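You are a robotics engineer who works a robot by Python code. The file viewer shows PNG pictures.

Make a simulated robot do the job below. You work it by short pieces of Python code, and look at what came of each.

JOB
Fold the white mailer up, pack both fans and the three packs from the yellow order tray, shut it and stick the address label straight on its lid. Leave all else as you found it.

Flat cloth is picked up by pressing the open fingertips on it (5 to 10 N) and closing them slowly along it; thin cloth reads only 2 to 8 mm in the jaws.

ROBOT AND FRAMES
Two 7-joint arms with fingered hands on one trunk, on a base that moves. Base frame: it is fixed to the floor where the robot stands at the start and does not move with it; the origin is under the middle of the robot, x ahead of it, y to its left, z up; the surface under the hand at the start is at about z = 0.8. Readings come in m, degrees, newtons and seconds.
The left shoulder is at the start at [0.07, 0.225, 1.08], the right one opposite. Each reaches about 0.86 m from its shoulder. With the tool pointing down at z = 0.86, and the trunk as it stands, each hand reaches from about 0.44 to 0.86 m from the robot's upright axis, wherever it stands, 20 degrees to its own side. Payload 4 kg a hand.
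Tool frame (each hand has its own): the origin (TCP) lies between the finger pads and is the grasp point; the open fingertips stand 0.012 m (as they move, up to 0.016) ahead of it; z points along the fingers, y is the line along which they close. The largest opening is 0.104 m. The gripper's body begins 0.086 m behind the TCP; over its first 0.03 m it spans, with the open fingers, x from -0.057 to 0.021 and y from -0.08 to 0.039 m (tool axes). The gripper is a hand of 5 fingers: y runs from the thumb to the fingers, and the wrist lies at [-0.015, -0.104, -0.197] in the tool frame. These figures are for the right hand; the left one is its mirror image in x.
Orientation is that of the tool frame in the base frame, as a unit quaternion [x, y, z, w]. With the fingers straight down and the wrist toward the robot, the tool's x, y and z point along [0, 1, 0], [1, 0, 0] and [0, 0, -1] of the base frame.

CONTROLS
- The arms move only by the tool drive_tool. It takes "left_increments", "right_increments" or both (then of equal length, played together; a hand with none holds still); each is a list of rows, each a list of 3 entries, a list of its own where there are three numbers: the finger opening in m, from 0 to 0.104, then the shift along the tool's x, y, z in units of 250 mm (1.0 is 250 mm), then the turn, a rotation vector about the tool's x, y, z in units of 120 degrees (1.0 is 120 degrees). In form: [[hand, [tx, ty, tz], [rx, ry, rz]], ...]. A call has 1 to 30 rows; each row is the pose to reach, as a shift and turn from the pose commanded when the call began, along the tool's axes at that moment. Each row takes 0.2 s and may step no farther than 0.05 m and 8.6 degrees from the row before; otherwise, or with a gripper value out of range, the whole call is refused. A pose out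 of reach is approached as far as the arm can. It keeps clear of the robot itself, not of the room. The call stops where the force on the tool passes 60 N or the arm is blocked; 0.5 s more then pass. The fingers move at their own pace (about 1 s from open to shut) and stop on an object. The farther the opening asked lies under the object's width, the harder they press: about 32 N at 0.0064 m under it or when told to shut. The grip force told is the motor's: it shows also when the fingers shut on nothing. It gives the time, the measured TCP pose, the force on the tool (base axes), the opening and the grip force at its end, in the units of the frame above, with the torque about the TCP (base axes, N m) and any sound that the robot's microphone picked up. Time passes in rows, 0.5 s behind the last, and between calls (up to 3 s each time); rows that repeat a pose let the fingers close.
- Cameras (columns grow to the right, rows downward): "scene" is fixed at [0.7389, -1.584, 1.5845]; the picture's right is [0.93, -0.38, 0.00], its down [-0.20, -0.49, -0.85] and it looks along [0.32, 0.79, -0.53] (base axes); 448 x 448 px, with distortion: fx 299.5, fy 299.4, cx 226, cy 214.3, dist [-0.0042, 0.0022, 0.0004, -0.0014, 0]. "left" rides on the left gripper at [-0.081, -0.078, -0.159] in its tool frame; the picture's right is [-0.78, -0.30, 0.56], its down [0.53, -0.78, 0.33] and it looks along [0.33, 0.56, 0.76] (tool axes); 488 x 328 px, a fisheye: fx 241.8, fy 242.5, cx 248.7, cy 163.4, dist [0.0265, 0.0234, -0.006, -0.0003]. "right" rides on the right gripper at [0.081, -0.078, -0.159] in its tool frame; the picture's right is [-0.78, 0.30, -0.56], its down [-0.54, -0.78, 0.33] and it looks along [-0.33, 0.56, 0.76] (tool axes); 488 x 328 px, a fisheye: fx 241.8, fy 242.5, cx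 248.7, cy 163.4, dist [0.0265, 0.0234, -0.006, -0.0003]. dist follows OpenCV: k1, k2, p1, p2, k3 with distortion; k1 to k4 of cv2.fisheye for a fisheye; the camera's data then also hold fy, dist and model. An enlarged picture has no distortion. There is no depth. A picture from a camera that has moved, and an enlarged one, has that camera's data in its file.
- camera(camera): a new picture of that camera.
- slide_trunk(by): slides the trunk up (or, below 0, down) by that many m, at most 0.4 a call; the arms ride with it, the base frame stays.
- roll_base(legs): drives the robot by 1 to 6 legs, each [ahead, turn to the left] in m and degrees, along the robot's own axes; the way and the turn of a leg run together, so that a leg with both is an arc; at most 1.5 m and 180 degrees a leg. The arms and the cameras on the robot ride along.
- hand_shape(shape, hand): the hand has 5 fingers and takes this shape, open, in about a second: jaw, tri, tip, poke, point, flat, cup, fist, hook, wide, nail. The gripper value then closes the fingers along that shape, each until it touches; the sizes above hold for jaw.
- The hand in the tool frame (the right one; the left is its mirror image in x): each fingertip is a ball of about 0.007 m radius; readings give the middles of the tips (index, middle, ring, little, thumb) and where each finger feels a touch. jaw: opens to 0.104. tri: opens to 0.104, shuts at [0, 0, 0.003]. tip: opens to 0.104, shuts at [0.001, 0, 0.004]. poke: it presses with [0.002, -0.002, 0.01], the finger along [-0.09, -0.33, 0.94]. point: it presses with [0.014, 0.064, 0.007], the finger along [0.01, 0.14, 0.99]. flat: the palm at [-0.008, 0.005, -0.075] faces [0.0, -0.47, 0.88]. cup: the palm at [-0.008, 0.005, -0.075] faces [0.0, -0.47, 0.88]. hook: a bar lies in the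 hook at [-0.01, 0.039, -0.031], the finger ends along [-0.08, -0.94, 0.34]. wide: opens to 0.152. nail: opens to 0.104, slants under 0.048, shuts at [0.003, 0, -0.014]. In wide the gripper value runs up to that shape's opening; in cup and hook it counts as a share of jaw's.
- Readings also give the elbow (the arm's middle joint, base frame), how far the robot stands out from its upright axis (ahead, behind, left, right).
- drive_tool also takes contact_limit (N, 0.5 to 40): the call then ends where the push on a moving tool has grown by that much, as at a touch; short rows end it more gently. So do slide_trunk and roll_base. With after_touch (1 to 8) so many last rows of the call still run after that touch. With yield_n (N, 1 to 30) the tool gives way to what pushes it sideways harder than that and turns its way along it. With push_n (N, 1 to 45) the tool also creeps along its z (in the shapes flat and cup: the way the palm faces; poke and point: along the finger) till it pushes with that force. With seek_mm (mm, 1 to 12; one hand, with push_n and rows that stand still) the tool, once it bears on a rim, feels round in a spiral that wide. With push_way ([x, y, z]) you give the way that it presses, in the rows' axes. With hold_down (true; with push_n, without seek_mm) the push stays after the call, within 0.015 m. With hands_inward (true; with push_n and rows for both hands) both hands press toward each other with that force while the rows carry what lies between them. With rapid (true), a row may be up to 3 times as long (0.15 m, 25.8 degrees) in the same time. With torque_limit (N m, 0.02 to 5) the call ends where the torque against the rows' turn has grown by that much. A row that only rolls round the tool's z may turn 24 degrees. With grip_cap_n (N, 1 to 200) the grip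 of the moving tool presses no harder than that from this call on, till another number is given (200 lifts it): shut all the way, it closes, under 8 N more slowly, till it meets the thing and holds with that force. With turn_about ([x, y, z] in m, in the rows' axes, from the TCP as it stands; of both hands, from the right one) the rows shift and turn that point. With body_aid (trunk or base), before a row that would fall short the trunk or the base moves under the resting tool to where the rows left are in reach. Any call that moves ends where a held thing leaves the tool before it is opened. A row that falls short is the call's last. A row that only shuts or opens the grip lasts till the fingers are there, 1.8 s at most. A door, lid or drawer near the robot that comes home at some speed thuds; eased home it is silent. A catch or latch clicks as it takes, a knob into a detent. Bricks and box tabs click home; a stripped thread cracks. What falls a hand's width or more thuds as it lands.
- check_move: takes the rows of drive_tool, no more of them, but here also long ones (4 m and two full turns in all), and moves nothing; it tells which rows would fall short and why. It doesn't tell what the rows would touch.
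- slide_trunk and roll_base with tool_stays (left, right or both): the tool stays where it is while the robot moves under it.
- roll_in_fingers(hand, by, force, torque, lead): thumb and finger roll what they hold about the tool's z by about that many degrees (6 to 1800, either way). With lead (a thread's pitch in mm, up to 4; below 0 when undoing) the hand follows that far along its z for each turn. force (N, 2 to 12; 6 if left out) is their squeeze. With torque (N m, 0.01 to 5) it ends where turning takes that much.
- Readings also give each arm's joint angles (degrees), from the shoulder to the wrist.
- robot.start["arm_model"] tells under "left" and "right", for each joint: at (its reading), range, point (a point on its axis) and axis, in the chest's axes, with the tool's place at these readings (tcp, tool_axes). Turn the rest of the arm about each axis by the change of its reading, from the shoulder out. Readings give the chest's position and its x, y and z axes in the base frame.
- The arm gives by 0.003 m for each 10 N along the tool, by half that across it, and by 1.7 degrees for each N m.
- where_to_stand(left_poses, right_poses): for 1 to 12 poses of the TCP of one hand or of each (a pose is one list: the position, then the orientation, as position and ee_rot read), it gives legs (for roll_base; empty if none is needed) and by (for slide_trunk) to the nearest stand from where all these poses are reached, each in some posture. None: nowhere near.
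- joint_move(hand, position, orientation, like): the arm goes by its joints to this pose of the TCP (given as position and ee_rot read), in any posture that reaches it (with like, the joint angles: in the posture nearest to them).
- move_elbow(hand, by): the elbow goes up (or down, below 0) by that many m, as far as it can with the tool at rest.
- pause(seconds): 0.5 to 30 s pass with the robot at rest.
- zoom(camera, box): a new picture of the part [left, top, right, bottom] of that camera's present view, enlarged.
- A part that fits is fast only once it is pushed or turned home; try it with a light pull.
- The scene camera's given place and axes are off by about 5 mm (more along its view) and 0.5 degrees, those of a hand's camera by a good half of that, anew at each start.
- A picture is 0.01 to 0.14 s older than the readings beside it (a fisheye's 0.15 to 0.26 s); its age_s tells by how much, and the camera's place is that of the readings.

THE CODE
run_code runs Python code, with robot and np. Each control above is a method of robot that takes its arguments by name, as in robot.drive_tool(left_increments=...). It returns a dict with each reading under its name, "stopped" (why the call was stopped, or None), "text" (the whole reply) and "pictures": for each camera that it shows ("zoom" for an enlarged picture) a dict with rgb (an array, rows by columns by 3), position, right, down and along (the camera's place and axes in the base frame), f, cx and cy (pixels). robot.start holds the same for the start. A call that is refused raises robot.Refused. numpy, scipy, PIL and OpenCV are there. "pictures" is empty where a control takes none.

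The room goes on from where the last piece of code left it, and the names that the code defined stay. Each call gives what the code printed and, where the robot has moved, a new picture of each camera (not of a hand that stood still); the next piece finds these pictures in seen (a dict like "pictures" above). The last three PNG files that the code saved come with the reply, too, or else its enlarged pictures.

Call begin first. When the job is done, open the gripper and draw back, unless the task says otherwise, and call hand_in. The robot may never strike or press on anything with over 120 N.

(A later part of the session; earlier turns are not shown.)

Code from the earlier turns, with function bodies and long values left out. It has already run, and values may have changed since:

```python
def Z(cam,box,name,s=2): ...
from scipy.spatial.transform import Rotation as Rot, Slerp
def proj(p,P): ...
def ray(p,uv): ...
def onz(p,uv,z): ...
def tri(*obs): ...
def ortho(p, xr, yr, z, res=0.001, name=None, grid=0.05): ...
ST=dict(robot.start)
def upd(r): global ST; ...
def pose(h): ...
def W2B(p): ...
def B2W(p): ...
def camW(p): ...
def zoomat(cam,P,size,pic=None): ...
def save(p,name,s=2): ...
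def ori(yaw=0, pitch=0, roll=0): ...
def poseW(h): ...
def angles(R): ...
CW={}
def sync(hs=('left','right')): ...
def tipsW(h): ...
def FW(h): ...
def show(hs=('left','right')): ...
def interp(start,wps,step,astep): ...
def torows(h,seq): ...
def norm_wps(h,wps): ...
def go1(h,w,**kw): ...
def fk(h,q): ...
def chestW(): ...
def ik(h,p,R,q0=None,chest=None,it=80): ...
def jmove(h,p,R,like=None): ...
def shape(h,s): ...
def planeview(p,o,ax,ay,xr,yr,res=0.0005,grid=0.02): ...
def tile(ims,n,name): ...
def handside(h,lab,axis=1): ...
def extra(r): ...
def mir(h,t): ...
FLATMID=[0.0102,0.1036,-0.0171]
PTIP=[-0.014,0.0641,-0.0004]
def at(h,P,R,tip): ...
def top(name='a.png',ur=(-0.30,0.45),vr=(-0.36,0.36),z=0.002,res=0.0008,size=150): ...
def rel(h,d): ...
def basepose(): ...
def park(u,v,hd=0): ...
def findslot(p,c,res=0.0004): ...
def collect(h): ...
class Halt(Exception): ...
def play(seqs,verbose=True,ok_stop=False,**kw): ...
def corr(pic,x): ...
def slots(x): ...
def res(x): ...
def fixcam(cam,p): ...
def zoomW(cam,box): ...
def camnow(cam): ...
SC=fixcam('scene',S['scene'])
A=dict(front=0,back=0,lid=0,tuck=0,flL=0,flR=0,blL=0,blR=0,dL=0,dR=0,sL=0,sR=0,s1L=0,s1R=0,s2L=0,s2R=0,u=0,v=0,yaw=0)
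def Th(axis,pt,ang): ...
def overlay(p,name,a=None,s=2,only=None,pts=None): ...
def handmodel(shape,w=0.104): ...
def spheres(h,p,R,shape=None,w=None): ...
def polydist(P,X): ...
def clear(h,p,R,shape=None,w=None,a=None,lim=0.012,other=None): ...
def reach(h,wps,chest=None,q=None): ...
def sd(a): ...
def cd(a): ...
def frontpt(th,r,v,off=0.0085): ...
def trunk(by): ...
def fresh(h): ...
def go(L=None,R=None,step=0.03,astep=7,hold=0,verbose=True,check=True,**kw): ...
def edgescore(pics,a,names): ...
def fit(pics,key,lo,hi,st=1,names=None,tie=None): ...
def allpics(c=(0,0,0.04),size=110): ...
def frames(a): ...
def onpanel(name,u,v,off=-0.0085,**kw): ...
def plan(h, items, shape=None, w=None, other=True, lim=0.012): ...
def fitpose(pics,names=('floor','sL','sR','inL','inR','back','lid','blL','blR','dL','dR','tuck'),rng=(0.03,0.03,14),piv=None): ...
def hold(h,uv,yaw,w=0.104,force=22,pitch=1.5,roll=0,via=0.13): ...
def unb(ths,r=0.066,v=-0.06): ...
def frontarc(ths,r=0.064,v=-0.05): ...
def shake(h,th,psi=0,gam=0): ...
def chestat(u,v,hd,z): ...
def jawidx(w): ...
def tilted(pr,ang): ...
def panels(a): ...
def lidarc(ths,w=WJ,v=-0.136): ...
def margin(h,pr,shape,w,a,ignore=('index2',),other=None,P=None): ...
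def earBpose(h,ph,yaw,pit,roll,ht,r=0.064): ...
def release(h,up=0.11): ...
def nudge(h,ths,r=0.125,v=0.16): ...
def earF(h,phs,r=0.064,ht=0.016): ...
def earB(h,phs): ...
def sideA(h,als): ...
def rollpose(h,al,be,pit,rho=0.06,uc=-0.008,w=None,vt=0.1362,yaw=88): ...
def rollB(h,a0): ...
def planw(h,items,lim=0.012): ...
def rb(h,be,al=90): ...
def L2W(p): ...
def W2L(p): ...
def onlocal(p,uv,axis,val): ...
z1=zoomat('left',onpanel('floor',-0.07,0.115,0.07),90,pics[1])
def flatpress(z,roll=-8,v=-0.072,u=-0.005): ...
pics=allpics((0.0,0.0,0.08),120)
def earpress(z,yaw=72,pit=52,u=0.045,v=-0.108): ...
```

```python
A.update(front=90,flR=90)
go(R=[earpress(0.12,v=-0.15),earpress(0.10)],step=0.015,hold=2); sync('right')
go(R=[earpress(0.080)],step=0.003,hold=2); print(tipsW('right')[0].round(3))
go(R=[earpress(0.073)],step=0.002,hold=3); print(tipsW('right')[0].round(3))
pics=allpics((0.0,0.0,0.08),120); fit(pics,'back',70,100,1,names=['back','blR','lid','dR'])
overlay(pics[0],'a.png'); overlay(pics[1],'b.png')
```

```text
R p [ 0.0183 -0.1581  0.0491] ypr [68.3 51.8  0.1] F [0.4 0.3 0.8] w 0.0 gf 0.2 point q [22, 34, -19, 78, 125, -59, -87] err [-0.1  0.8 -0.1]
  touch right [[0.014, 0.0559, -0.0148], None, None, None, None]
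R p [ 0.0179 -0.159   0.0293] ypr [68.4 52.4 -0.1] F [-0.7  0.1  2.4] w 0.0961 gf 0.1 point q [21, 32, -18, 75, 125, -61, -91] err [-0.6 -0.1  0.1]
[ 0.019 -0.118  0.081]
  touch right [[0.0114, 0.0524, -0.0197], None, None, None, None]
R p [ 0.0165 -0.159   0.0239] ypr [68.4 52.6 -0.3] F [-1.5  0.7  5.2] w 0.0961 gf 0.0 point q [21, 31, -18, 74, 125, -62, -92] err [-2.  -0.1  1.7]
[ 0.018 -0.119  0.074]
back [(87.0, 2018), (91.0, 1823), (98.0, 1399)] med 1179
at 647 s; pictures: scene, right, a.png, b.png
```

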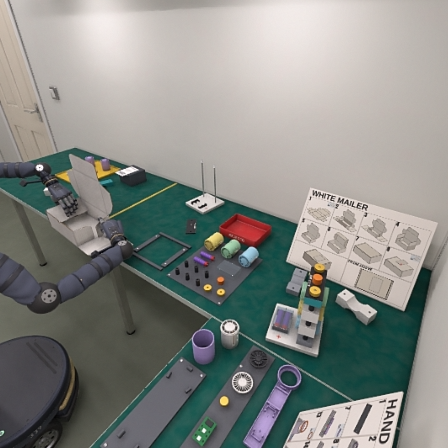

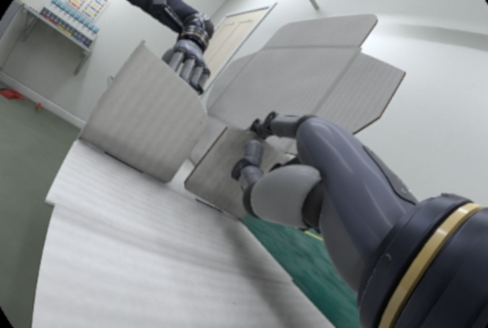

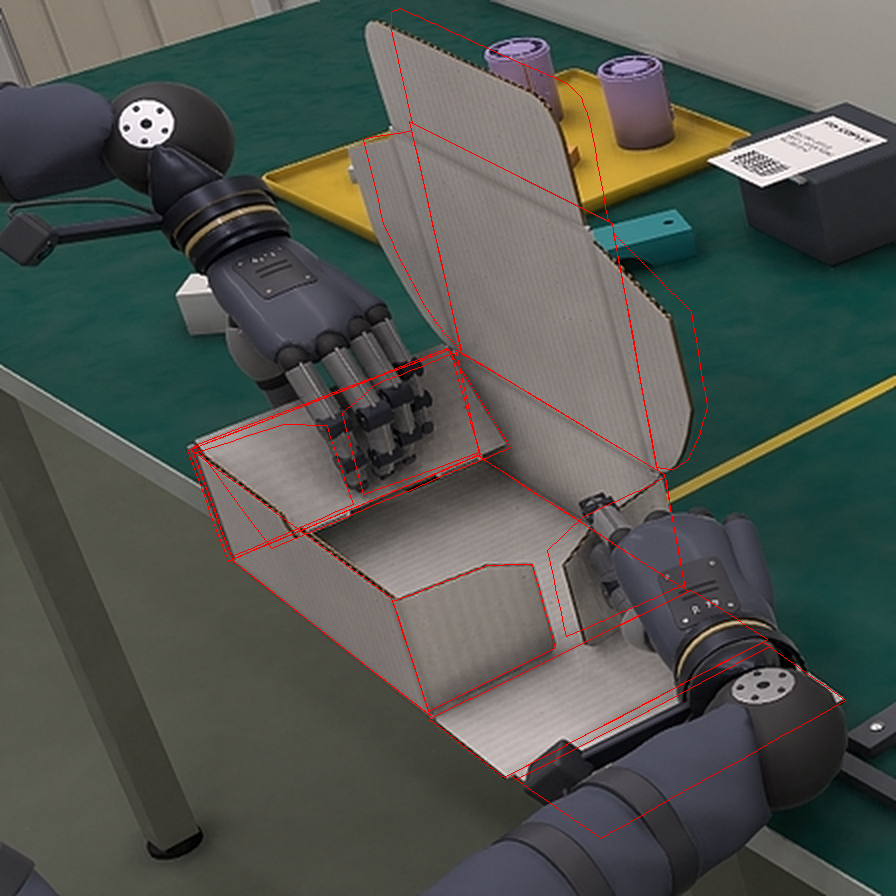

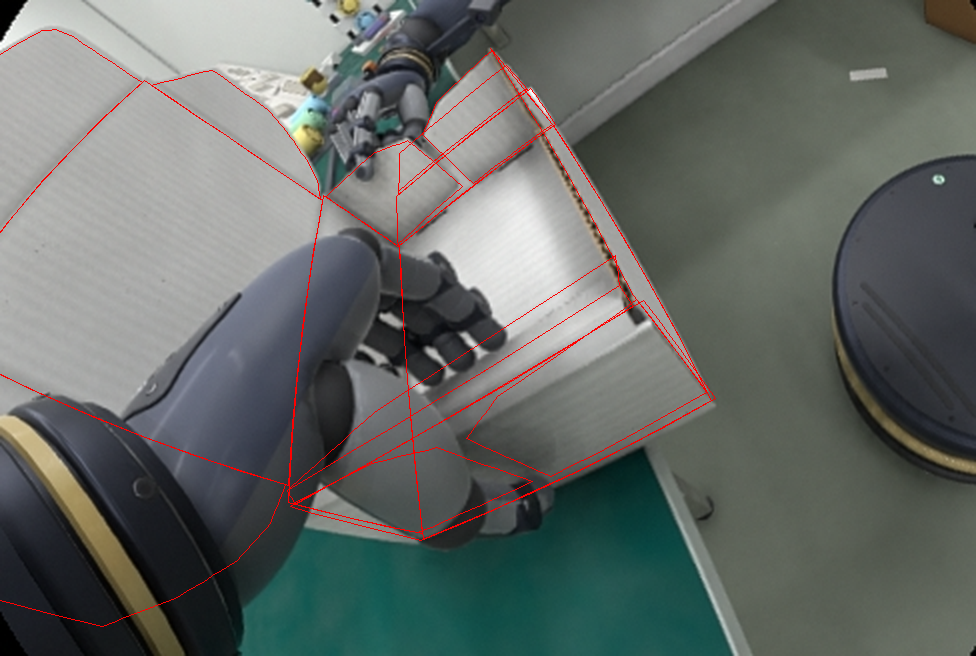

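```python
A.update(back=91,blR=76)
go(L=[rb('left',130)[1]],step=0.003,hold=2)
for seq in((138,145),(152,158)):
    go(L=[rb('left',b)[1] for b in seq],step=0.005,hold=4); print(tipsW('left').round(3)[[1,4]])
    if ST['left_finger_force']>10: break
pics=allpics((0.0,0.0,0.08),120); A.update(s1L=79,s2L=79)
overlay(pics[0],'a.png'); z1=zoomat('left',onpanel('floor',-0.07,0.115,0.07),90,pics[1]); save(z1,'c.png')
```

```text
touch left [None, None, None, None, [-0.0005, -0.0284, 0.0034]]
L p [-0.0196  0.0944  0.0493] ypr [-91.9   9.3   0. ] F [ 0.2 -0.2 -0.3] w 0.0552 gf 0.0 jaw q [69, 41, -79, 86, 114, -58, -62] err [ 0.4 -1.1 -1.7]
  >> stopped in row 7 (left hand): the held thing left the tool; the commanded pose is now the measured one
  touch left [None, [0.0111, 0.0241, 0.006], None, None, None]
L p [-0.0188  0.0978  0.0402] ypr [-91.8   6.1   0. ] F [-0.1  0.3  1.5] w 0.0421 gf 0.1 jaw q [70, 40, -81, 85, 112, -58, -60] err [ 0.8 -2.3 -0.5]
Traceback (most recent call last):
  File "code76", line 5, in <module>
    go(L=[rb('left',b)[1] for b in seq],step=0.005,hold=4); print(tipsW('left').round(3)[[1,4]])
    ~~^^^^^^^^^^^^^^^^^^^^^^^^^^^^^^^^^^^^^^^^^^^^^^^^^^^^
  File "code25", line 11, in go
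    return play(seqs,verbose,**kw)
  File "code21", line 18, in play
    if short or (r['stopped'] and 'contact_limit' not in kw and not ok_stop): show(list(seqs)); sync(list(seqs)); raise Halt('stopped/short')
                                                                                                                  ^^^^^^^^^^^^^^^^^^^^^^^^^^^
Halt: stopped/short
at 651 s; pictures: scene, right, left
```

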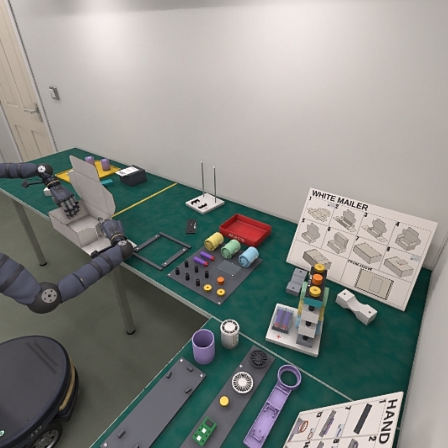

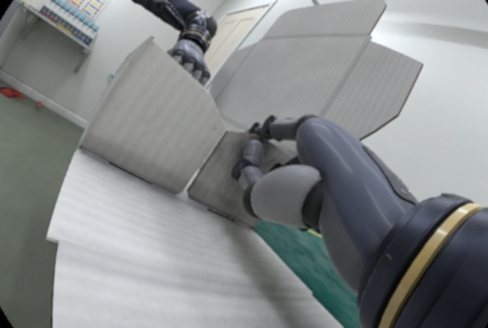

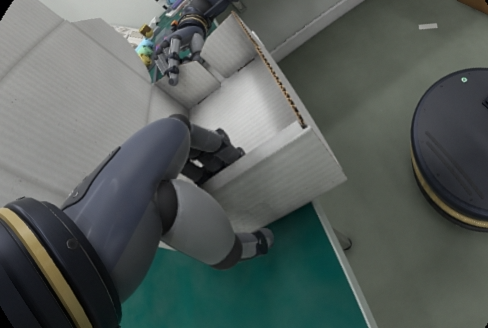

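```python
pics=allpics((0.0,0.0,0.08),120); A['blR']=85; fitpose(pics,names=('floor','sR','inR','front','back','flR','lid'),rng=(0.004,0.008,2)); fit(pics,'back',70,100,1,names=['back','lid','dR']); fit(pics,'sL',60,100); fit(pics,'s1L',55,90,tie='s2L'); fit(pics,'blR',65,105)
overlay(pics[0],'a.png'); overlay(pics[1],'b.png'); show(); print([W2L(t).round(3) for t in tipsW('left')])
```

```text
[(-5376, array([-0.0169, -0.0232, -2.8618])), (-5337, array([-0.0169, -0.0216, -2.9249])), (-5227, array([-0.0165, -0.0185, -3.0337]))]
back [(92.0, 2037), (99.0, 983), (79.0, 898)] med 867
sL [(89.0, 434), (99.0, 405), (64.0, 306)] med 291
s1L [(72.0, 415), (67.0, 368), (76.0, 338)] med 301
blR [(95.0, 362), (91.0, 329), (87.0, 236)] med 232
L p [-0.0188  0.0978  0.0402] ypr [-91.8   6.1   0. ] F [-0.1  0.3  1.5] w 0.0421 gf 0.1 jaw q [70, 40, -81, 85, 112, -58, -60] err [0. 0. 0.]
R p [ 0.0179 -0.1608  0.0217] ypr [68.3 52.2 -0.2] F [-0.2 -0.3  1.6] w 0.0001 gf 0.1 point q [21, 31, -18, 74, 125, -62, -92] err [-0.5 -1.9 -0.5]
[array([-0.014,  0.09 ,  0.04 ]), array([0.004, 0.091, 0.04 ]), array([0.019, 0.088, 0.045]), array([0.035, 0.091, 0.056]), array([-0.009,  0.149,  0.035])]
at 651 s; pictures: a.png, b.png
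```

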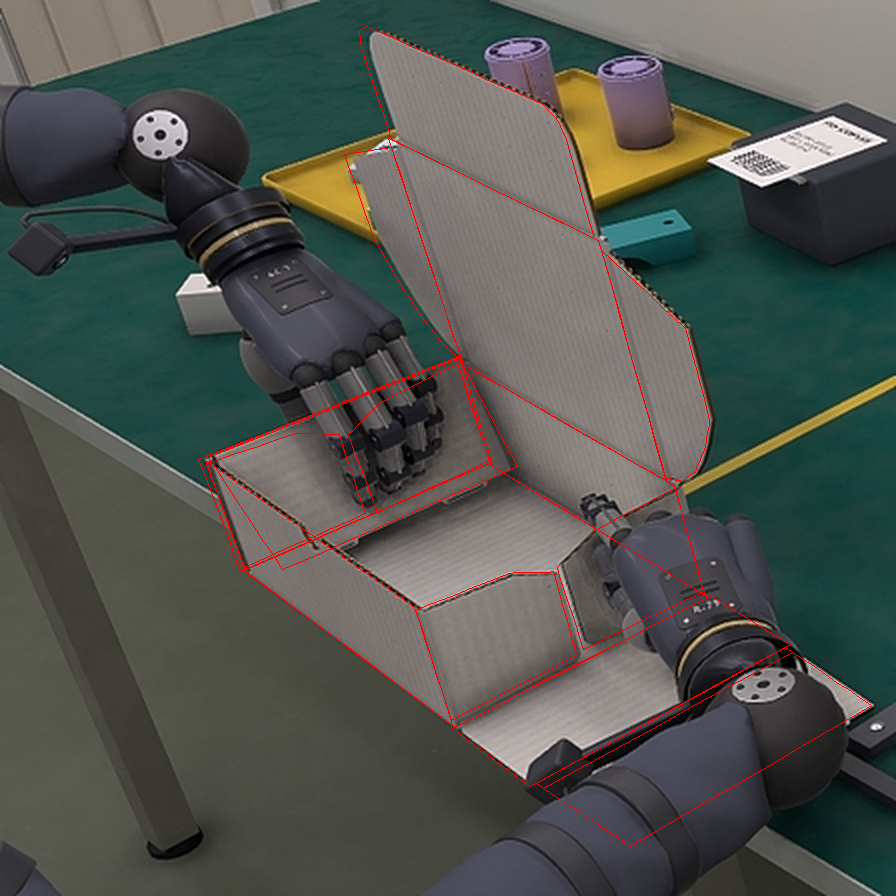

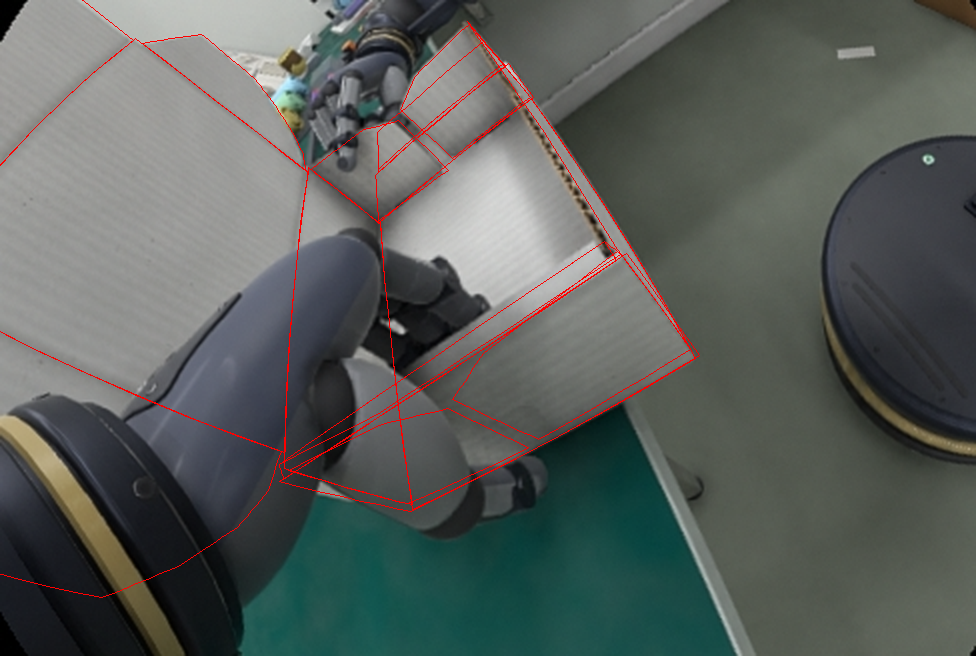

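```python
A.update(sL=90,back=91,blR=92)
for b in(152,158,164):
    p,R,w=rb('left',b)[1]
    go(L=[(p+[0,0.004,0],R,w)],step=0.004,hold=3,ok_stop=True); print([W2L(t).round(3) for t in tipsW('left')[[1,4]]])
    if ST['left_finger_force']>12: break
pics=allpics((0.0,0.0,0.08),120); fitpose(pics,names=('floor','sR','inR','front','back','flR','lid'),rng=(0.003,0.006,1.5)); fit(pics,'sL',70,95); fit(pics,'s1L',65,90,tie='s2L')
overlay(pics[0],'a.png'); overlay(pics[1],'b.png')
```

```text
touch left [[-0.0054, 0.0205, 0.0063], [0.0109, 0.0215, 0.0059], None, None, None]
L p [-0.0203  0.0899  0.0368] ypr [-91.    4.9  -0. ] F [ 0.5 -0.1 -0.1] w 0.039 gf 0.3 jaw q [70, 40, -82, 86, 109, -57, -57] err [ 0.1 -0.4  0.1]
[array([0.003, 0.086, 0.035]), array([-0.01 ,  0.139,  0.032])]
  touch left [None, [0.0113, 0.0182, 0.0048], None, None, None]
L p [-0.0201  0.0923  0.0342] ypr [-91.    3.8  -0.1] F [-0.  -1.2  0.6] w 0.0328 gf 0.1 jaw q [70, 39, -82, 86, 109, -58, -57] err [ 0.1 -0.5  0.3]
[array([0.003, 0.092, 0.032]), array([-0.009,  0.142,  0.029])]
  touch left [[-0.0059, 0.0156, 0.0054], [0.0107, 0.0148, 0.0056], None, None, None]
L p [-0.0208  0.0956  0.0304] ypr [-91.    2.6   0.1] F [ 0.1 -1.2  0. ] w 0.0268 gf 0.1 jaw q [71, 39, -83, 86, 108, -58, -56] err [-0.9  0.  -1.1]
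[array([0.001, 0.097, 0.028]), array([-0.011,  0.14 ,  0.026])]
[(-5368, array([-0.0172, -0.0287, -2.6239])), (-5357, array([-0.0171, -0.0286, -2.7817])), (-5341, array([-0.017 , -0.028 , -2.7803]))]
sL [(90.0, 443), (88.0, 425), (93.0, 355)] med 313
s1L [(72.0, 308), (76.0, 274), (81.0, 255)] med 245
at 655 s; pictures: scene, left, a.png, b.png
```

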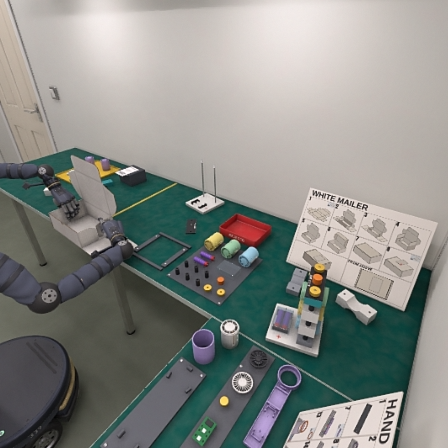

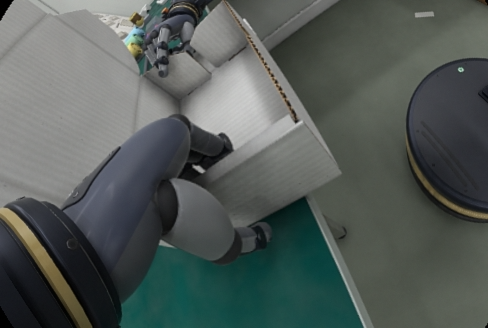

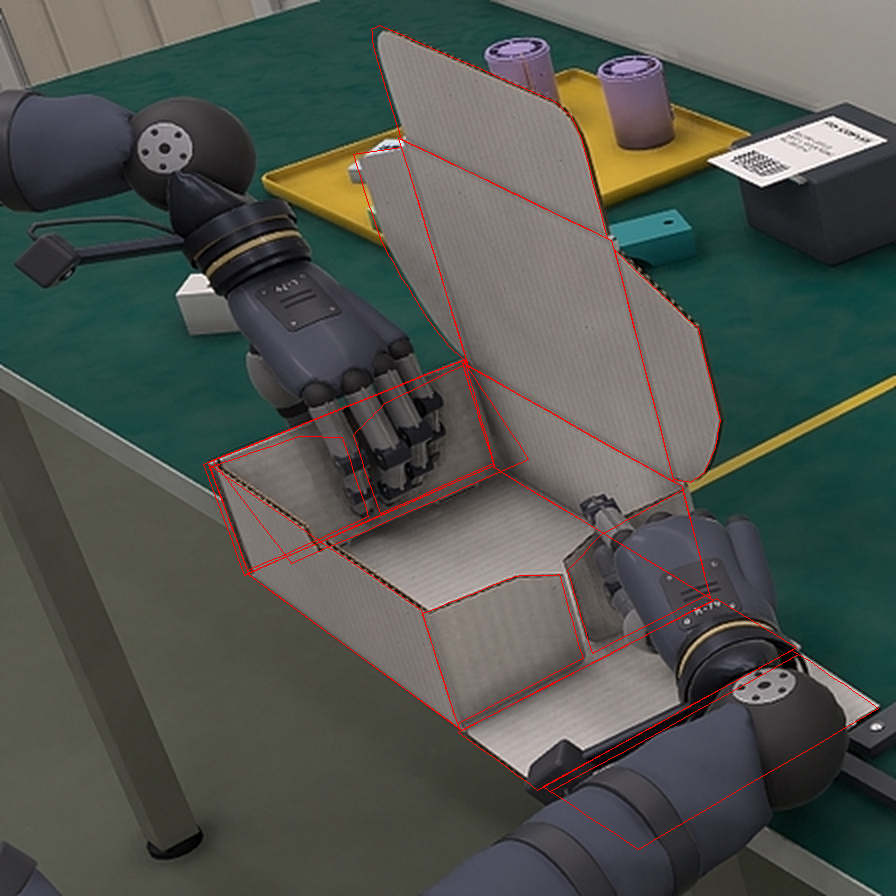

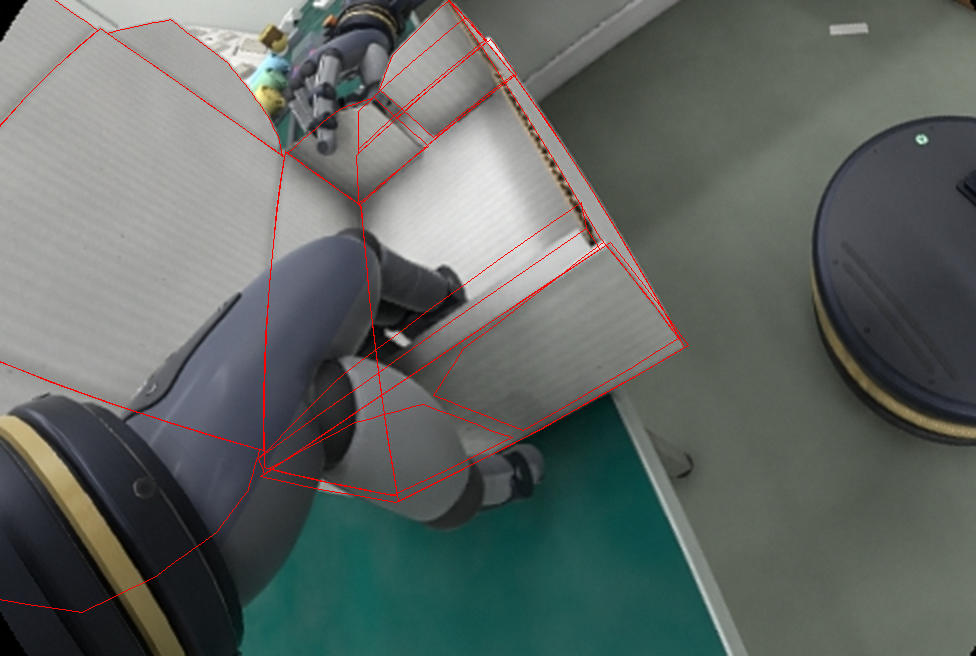

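```python
for b in(170,175,180):
    p,R,w=rb('left',b)[1]
    r=go(L=[(p+[0,0.002,0],R,w)],step=0.003,hold=3,ok_stop=True); print([W2L(t).round(3) for t in tipsW('left')[[1,4]]])
    if ST['left_finger_force']>15: break
pics=allpics((0.0,0.0,0.08),120); A.update(s1L=90,s2L=90)
save(zoomat('scene',onpanel('floor',0,0.1,0.03),60,SC),'a.png'); overlay(pics[1],'b.png')
```

```text
>> stopped in row 5 (left hand): the held thing left the tool; the commanded pose is now the measured one
  touch left [None, [0.0108, 0.0123, 0.0056], None, None, None]
L p [-0.021   0.0909  0.0305] ypr [-90.8   1.7  -0.1] F [-0.4  0.   0.9] w 0.0213 gf 0.0 jaw q [71, 38, -84, 86, 106, -58, -54] err [0. 0. 0.]
[array([0.002, 0.101, 0.027]), array([-0.011,  0.137,  0.027])]
  touch left [[-0.0056, 0.0074, 0.004], [0.0112, 0.0076, 0.0037], None, None, None]
L p [-0.0202  0.0926  0.0274] ypr [-90.8   0.9   0.1] F [-0.3 -0.9 -0.2] w 0.0132 gf 2.1 jaw q [71, 38, -84, 86, 106, -58, -54] err [ 0.  -0.8 -1.2]
[array([0.003, 0.108, 0.023]), array([-0.009,  0.133,  0.025])]
  touch left [None, [0.0117, 0.0072, 0.0036], [0.0274, 0.0068, 0.0003], None, None]
L p [-0.0204  0.0957  0.0272] ypr [-90.8  -0.1   0. ] F [ 0.1 -0.8  0.2] w 0.0111 gf 0.1 jaw q [72, 38, -84, 86, 105, -58, -53] err [-0.4 -0.1 -0.6]
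[array([0.003, 0.111, 0.023]), array([-0.009,  0.138,  0.024])]
at 660 s; pictures: scene, right, left, a.png, b.png
```

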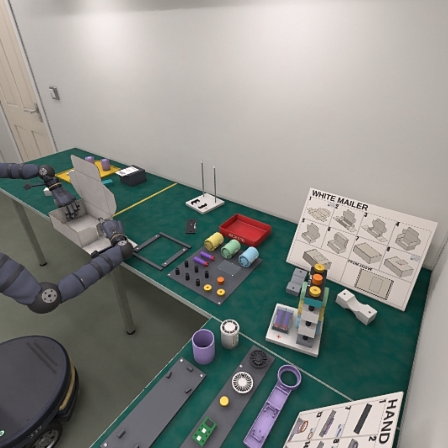

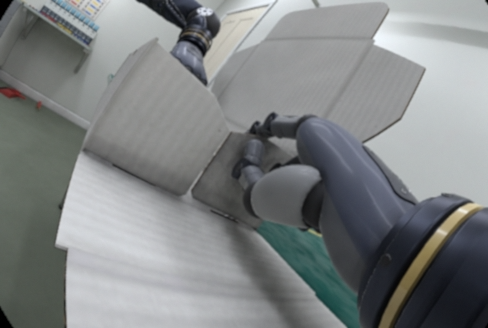

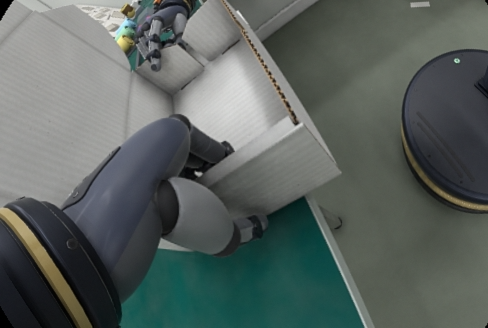

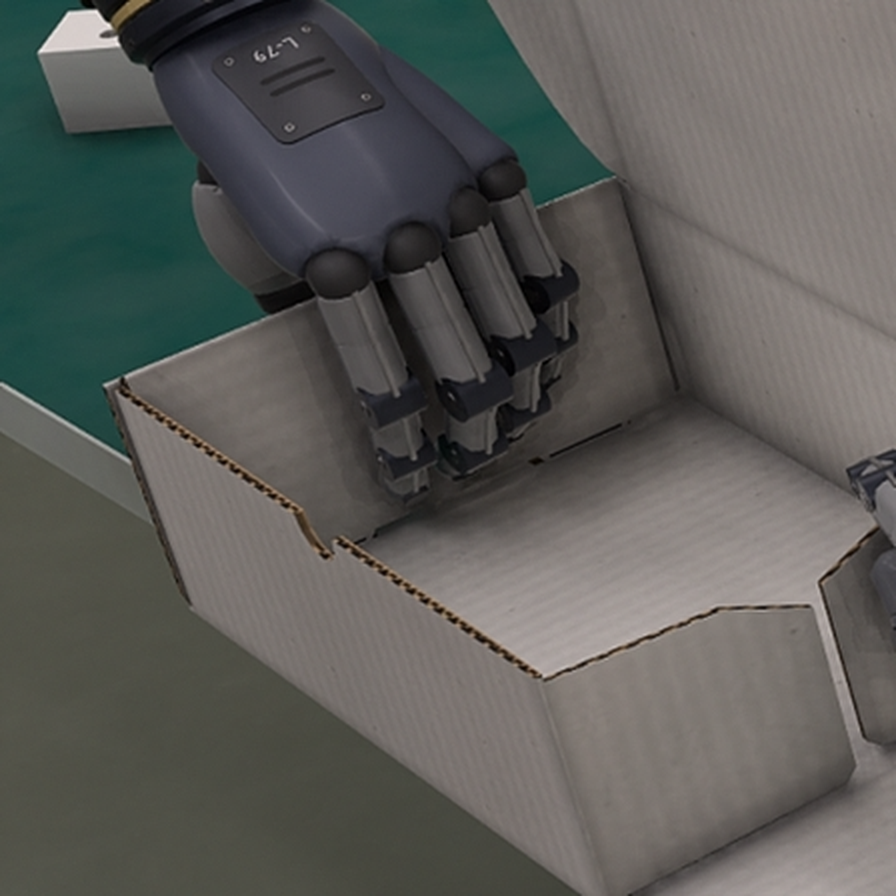

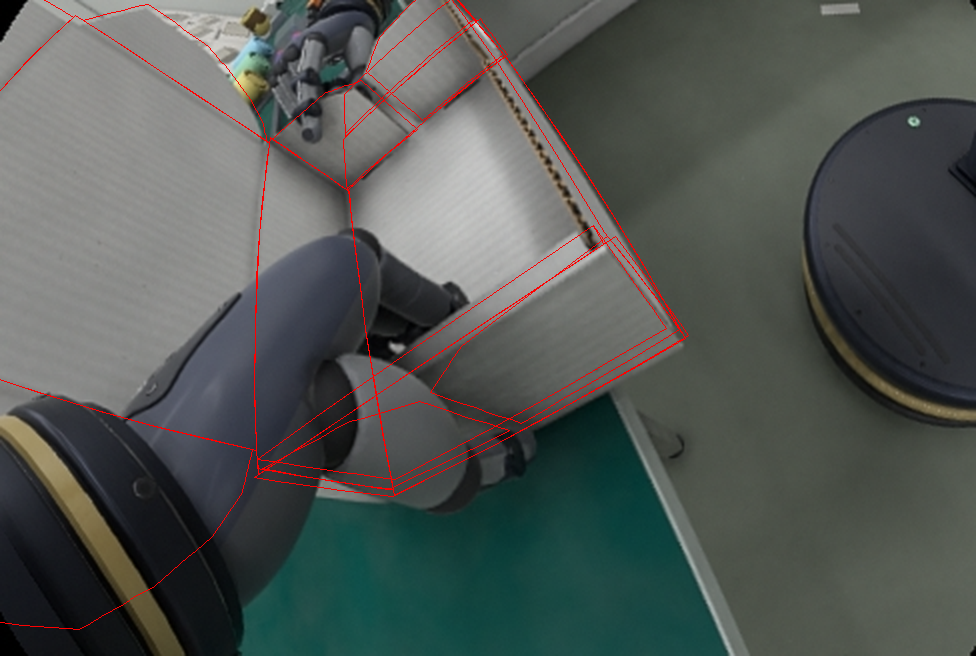

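```python
r=go(L=[(None,None,0.007)],hold=4,ok_stop=True,grip_cap_n=18); print(r['text'][-400:])
r=go(L=[(None,None,0.002)],hold=5,ok_stop=True); print([W2L(t).round(3) for t in tipsW('left')])
save(zoomat('scene',onpanel('floor',0,0.1,0.03),60,SC),'a.png')
```

```text
touch left [[-0.0048, 0.0057, 0.0034], [0.011, 0.005, 0.0046], None, [0.0429, 0.0056, -0.012], [0.0, -0.0049, 0.0034]]
L p [-0.0186  0.0967  0.0273] ypr [-91.1  -0.2   0.3] F [-0.3  0.1  0.2] w 0.007 gf 4.8 jaw q [72, 38, -84, 86, 105, -58, -54] err [ 1.4  0.9 -0.5]
 31.2, -17.9, 73.7, 125.2, -61.6, -92.2]
right_elbow: [0.4677, -0.7712, 0.8872]
left joints allow a turn about the tool's z of: [130.0, -200.0]
trunk travel left (down, up): [-0.643, 0.297]
robot x, y, heading: [0.0959, -0.5425, 32.3]
stands out: [0.611, 0.27, 0.486, 0.463]
chest position: [0.0967, -0.5435, 1.1487]
chest axes: [[0.8442, 0.5359, -0.0001], [-0.5359, 0.8442, 0.0], [0.0001, 0.0, 1.0]]
  touch left [[-0.007, 0.0047, 0.0028], [0.0108, 0.0049, 0.0025], [0.0266, 0.0059, -0.001], [0.0423, 0.0065, -0.012], [-0.0011, -0.004, 0.0019]]
L p [-0.0186  0.0966  0.0274] ypr [-91.1  -0.2   0.3] F [-1.  -0.2 -0.8] w 0.0077 gf 18.3 jaw q [72, 38, -84, 86, 105, -58, -54] err [ 1.4  0.8 -0.4]
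[array([-0.014,  0.117,  0.025]), array([0.003, 0.114, 0.024]), array([0.02 , 0.115, 0.028]), array([0.035, 0.116, 0.039]), array([-0.009,  0.135,  0.025])]
at 663 s; pictures: scene, left, a.png
```

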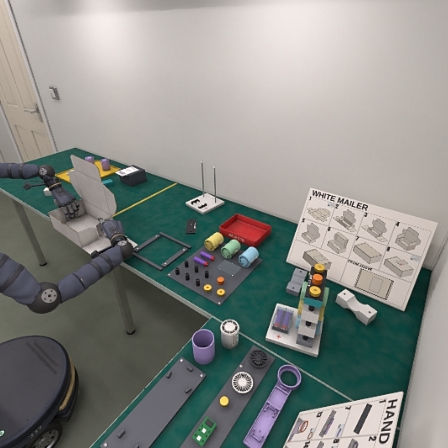

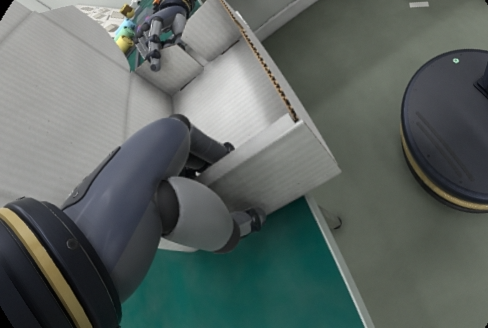

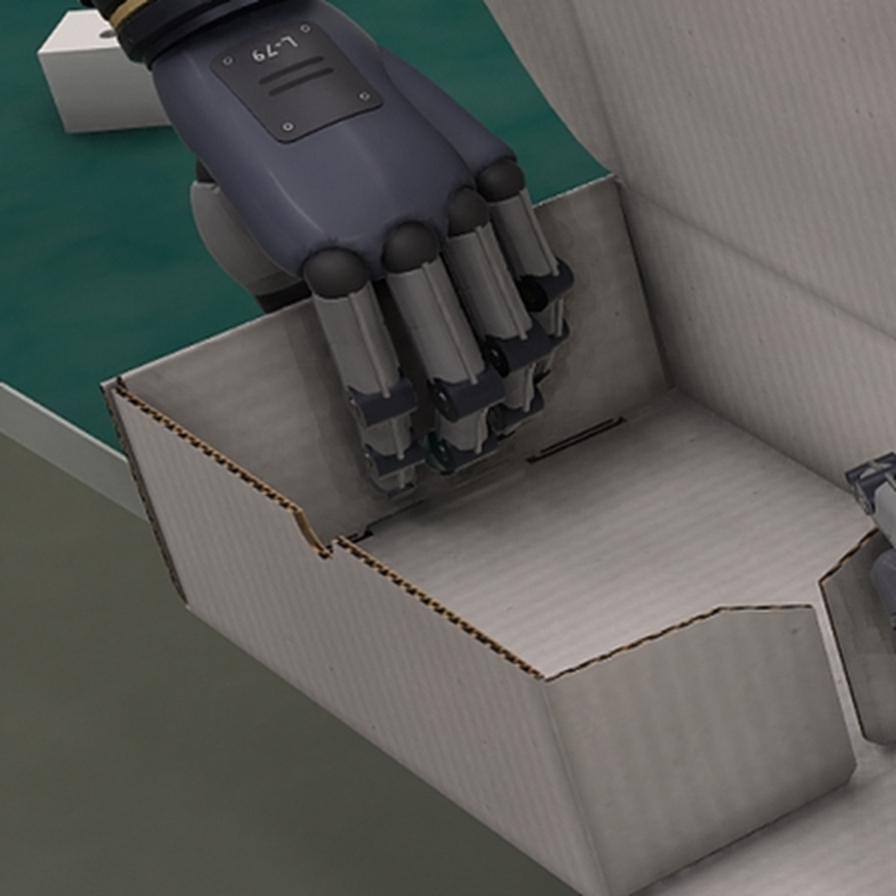

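```python
print(r.keys())
r=go(L=[(None,None,0.03)],hold=3,ok_stop=True); 
r=go(L=[(CW['left'][0]+[0,-0.012,0.0],None,0.055)],hold=4,ok_stop=True)
save(zoomat('scene',onpanel('floor',0,0.1,0.03),60,SC),'a.png')
```

```text
dict_keys(['stopped', 'text', 'time_s', 'left_position', 'left_ee_rot', 'left_force', 'left_mean force', 'left_moment', 'left_width', 'left_finger_force', 'left_shape', 'left_fingertips', 'left_touch', 'left_joint angles', 'left_elbow', 'right_position', 'right_ee_rot', 'right_force', 'right_mean force', 'right_moment', 'right_width', 'right_finger_force', 'right_shape', 'right_fingertips', 'right_touch', 'right_joint angles', 'right_elbow', "left joints allow a turn about the tool's z of", 'trunk travel left (down, up)', 'robot x, y, heading', 'stands out', 'chest position', 'chest axes', 'pictures'])
  touch left [[-0.0057, 0.016, 0.0057], None, None, None, None]
L p [-0.0184  0.0964  0.0276] ypr [-90.8  -0.    0.3] F [-0.  -1.5  0. ] w 0.033 gf 0.0 jaw q [72, 38, -84, 86, 105, -58, -53] err [ 1.6  0.6 -0.2]
L p [-0.0207  0.0844  0.0262] ypr [-90.8  -0.    0.3] F [ 0.3 -0.1  0. ] w 0.0558 gf 0.1 jaw q [72, 37, -84, 86, 104, -58, -52] err [-0.7  0.6 -1.6]
at 667 s; pictures: scene, right, left, a.png
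```

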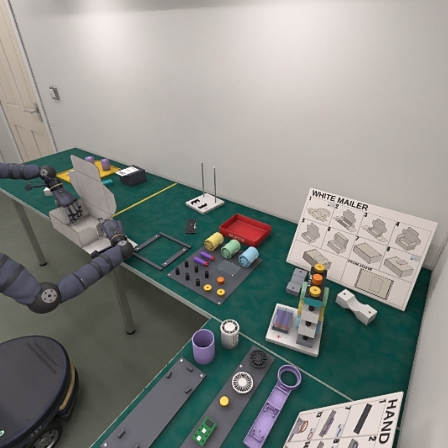

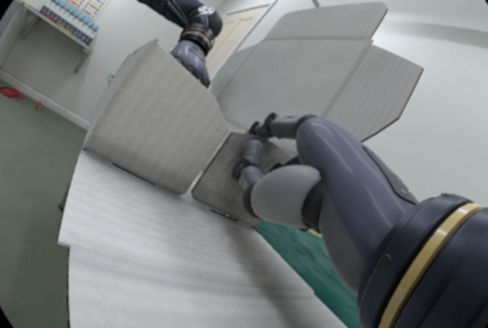

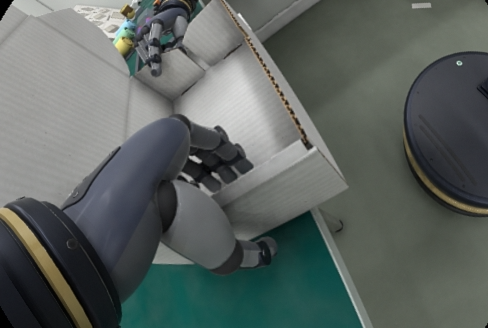

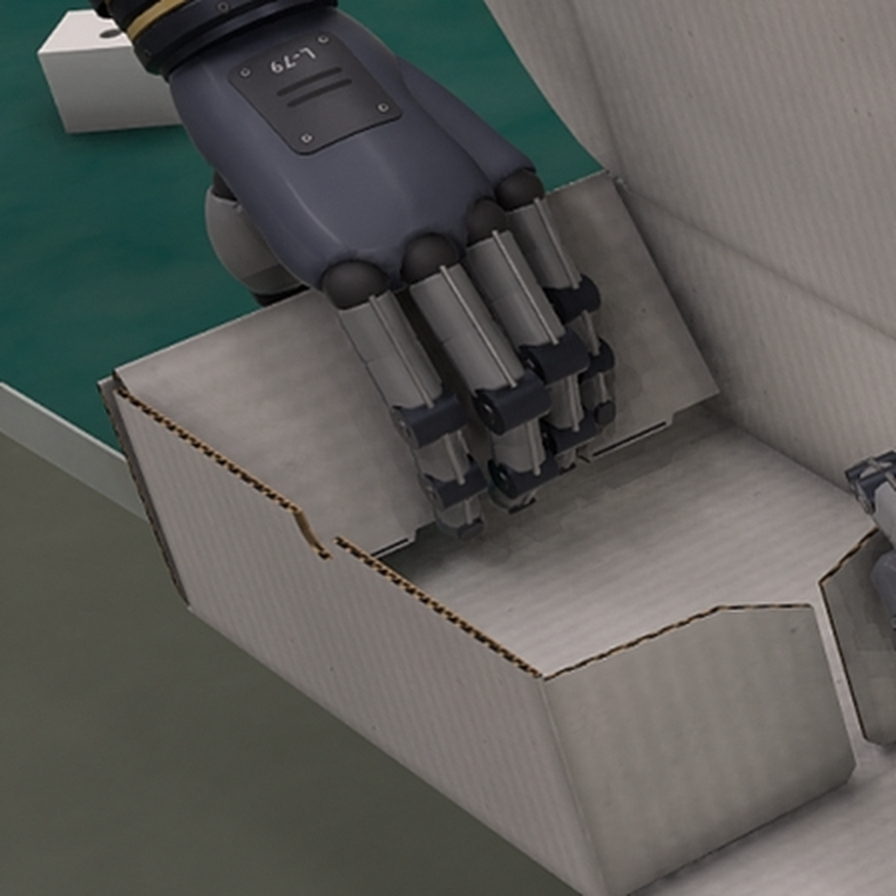

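```python
pics=allpics((0.0,0.0,0.08),120); fitpose(pics,names=('floor','sR','inR','front','back','flR','lid'),rng=(0.002,0.004,1))
for b in(152,160,167,174):
    p,R,w=rb('left',b)[1]; go(L=[(p+[0,0.002,-0.004],R,w)],step=0.005,hold=1,ok_stop=True,verbose=False)
p,R,w=rb('left',180)[1]; go(L=[(p+[0,0.001,-0.006],R,0.006)],step=0.003,hold=4,ok_stop=True,grip_cap_n=10)
go(R=[rel('right',[0,0,0.03]),rel('right',[-0.02,-0.07,0.05])],step=0.01,hold=1); sync('right')
p,R=CW['left']; Rz=Rot.from_euler('z',2.0,degrees=True)
go(L=[(p+[0.002,0.03,0],Rz*R)],step=0.004,hold=2,ok_stop=True)
A.update(v=A['v']+0.03,u=A['u']+0.005,yaw=A['yaw']+2)
go(R=[([-0.10,-0.12,0.13],ori(45,15))],hold=2); sync('right')
pics=allpics((0.0,0.0,0.08),120); fitpose(pics,names=('floor','sR','inR','front','back','flR','lid'),rng=(0.004,0.004,2)); fit(pics,'back',70,100,1,names=['back','lid','dR']); fit(pics,'front',75,100,names=['front','flR'])
overlay(pics[0],'a.png'); overlay(pics[2],'b.png'); save(zoomat('right',L2W([0,0.119,0.03]),130,pics[2]),'c.png')
```

```text
[(-5347, array([-0.0151, -0.0231, -2.2939])), (-5338, array([-0.0152, -0.0231, -2.2779])), (-5337, array([-0.0152, -0.0231, -2.2712]))]
  >> stopped in row 3 (left hand): the held thing left the tool; the commanded pose is now the measured one
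  >> stopped in row 3 (left hand): the held thing left the tool; the commanded pose is now the measured one
  touch left [[-0.0046, 0.0062, 0.0029], [0.011, 0.0077, 0.0045], [0.0279, 0.0074, -0.0004], [0.0428, 0.0075, -0.0132], [0.0003, -0.0028, 0.0017]]
L p [-0.0204  0.1009  0.0201] ypr [-90.6   0.4   0. ] F [ 0.1 -2.8  0.5] w 0.0107 gf 9.5 jaw q [70, 39, -83, 86, 105, -58, -54] err [-1.8  0.5 -1.7]
R p [-0.0011 -0.23    0.0707] ypr [68.3 52.3 -0.1] F [-0.1  0.3  0.5] w 0.0959 gf 0.0 point q [18, 40, -12, 79, 130, -66, -87] err [ 0.4 -1.1 -1.5]
  touch left [[-0.0061, 0.0058, 0.0029], [0.011, 0.007, 0.0029], [0.028, 0.0073, 0.0004], [0.0429, 0.0082, -0.0118], [0.0006, -0.0021, 0.0017]]
L p [-0.0149  0.1312  0.0208] ypr [-88.5   0.3   0. ] F [-0.1 -1.   0.2] w 0.0096 gf 10.2 jaw q [69, 42, -82, 86, 106, -59, -56] err [ 1.7  0.8 -1. ]
R p [-0.103  -0.1189  0.1307] ypr [44.7 15.1 -0.2] F [ 0.5 -0.1 -0.3] w 0.0959 gf 0.1 point q [34, 54, -38, 134, 53, -62, 19] err [-3.   1.1  0.7]
[(-5674, array([-0.0024,  0.0011,  0.5039])), (-5674, array([-0.0024,  0.001 ,  0.4904])), (-5674, array([-0.0024,  0.0009,  0.4806]))]
back [(90.0, 1681), (76.0, 1041), (82.0, 994)] med 1032
front [(91.0, 1663), (86.0, 1502)] med 1279
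at 681 s; pictures: scene, right, left, a.png, b.png, c.png
```

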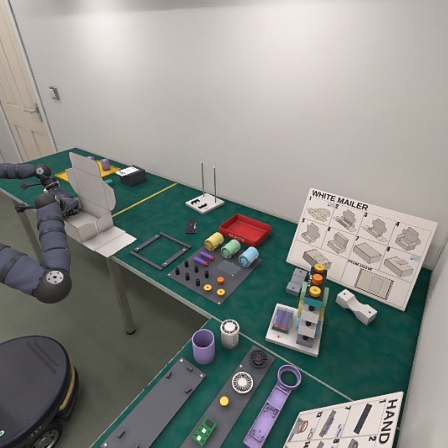

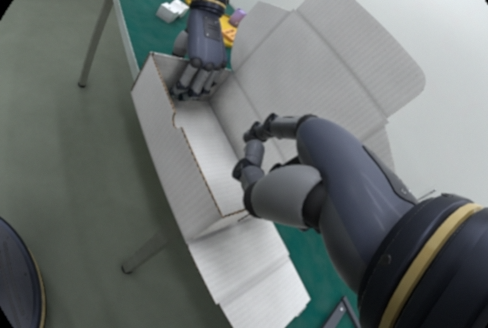

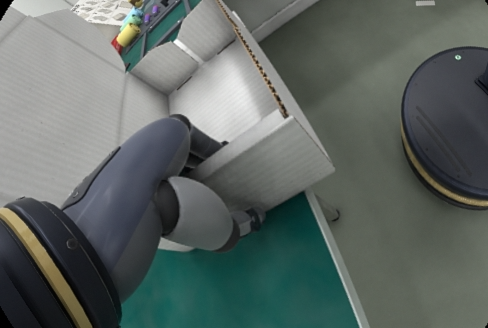

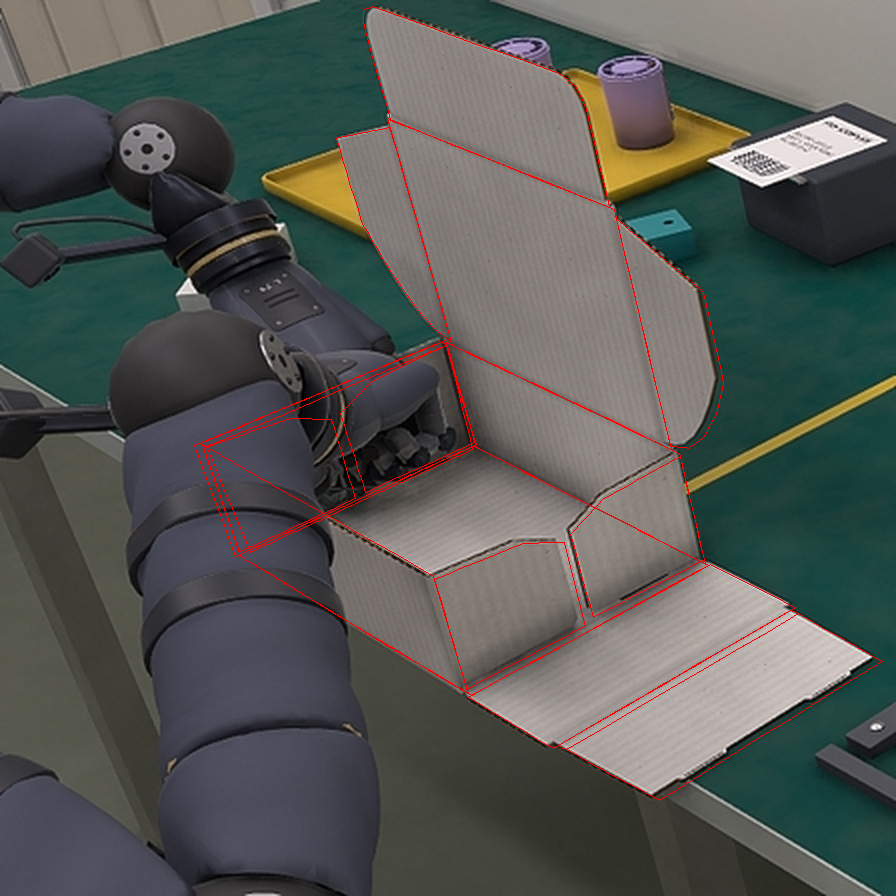

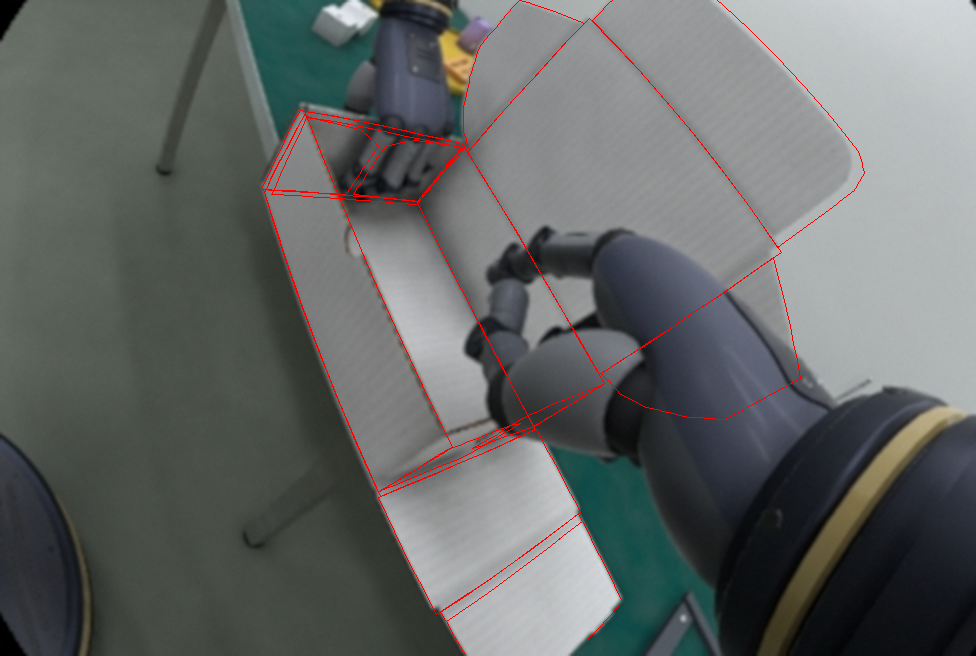

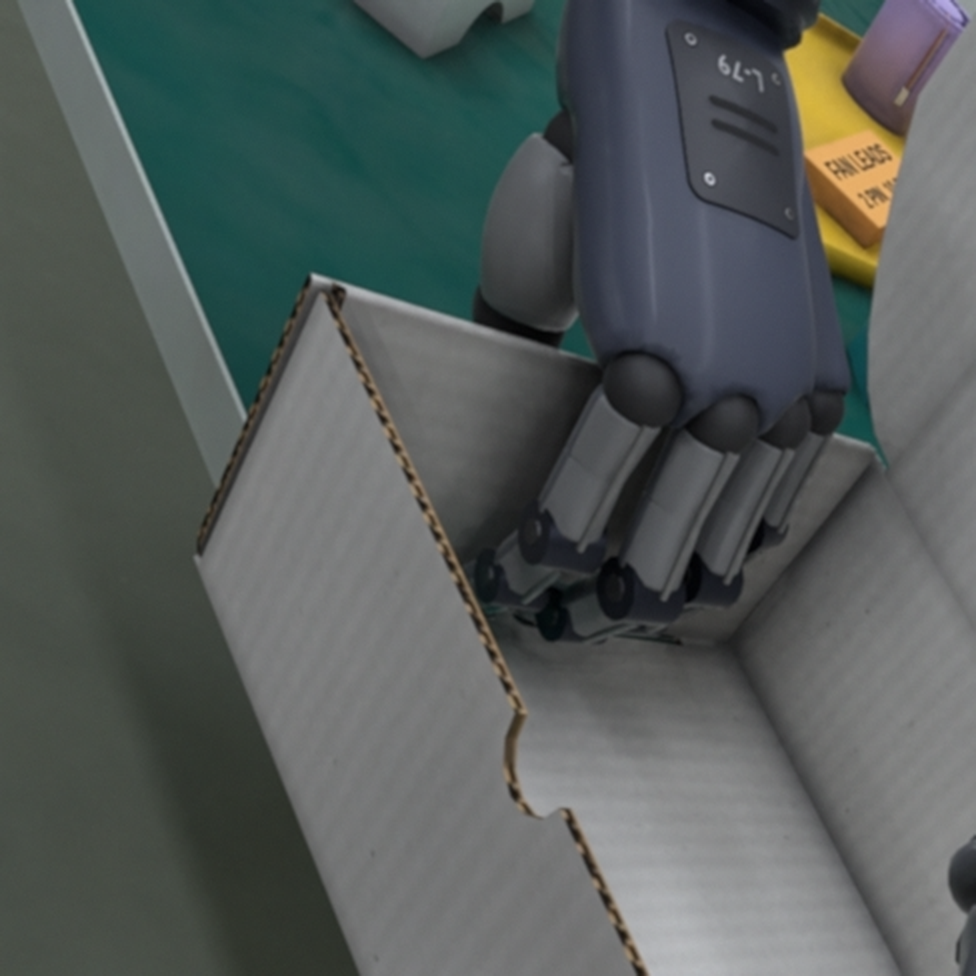

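```python
A.update(back=90,front=90,v=0.003)
def spinepress(z,u=-0.045,v=0.1215): return at('right',L2W([u,v,z]),ori(35,6,0),PTIP)
for z in(0.11,0.092): print(z,clear('right',*spinepress(z),lim=0.02,other=spheres('left',*poseW('left'))),reach('right',[spinepress(z)]))
print([W2L(t).round(3) for t in tipsW('left')])
```

```text
0.11 {'spL': ('index2', 20), 'inL': ('index2', 20), 'other': ('index2', 'palm', 2)} [([47, 11, -60, 116, 25, -90, 40], 0.0)]
0.092 {'flL': ('index2', 7), 'sL': ('index2', 3), 'spL': ('index2', 2), 'inL': ('index2', 2), 'other': ('index1', 'palm', 5)} [([45, 12, -60, 116, 23, -88, 39], 0.0)]
[array([-0.018,  0.118,  0.018]), array([-0.   ,  0.116,  0.018]), array([0.015, 0.116, 0.02 ]), array([0.032, 0.117, 0.033]), array([-0.012,  0.138,  0.018])]
at 681 s; pictures: none, as the robot has not moved
```

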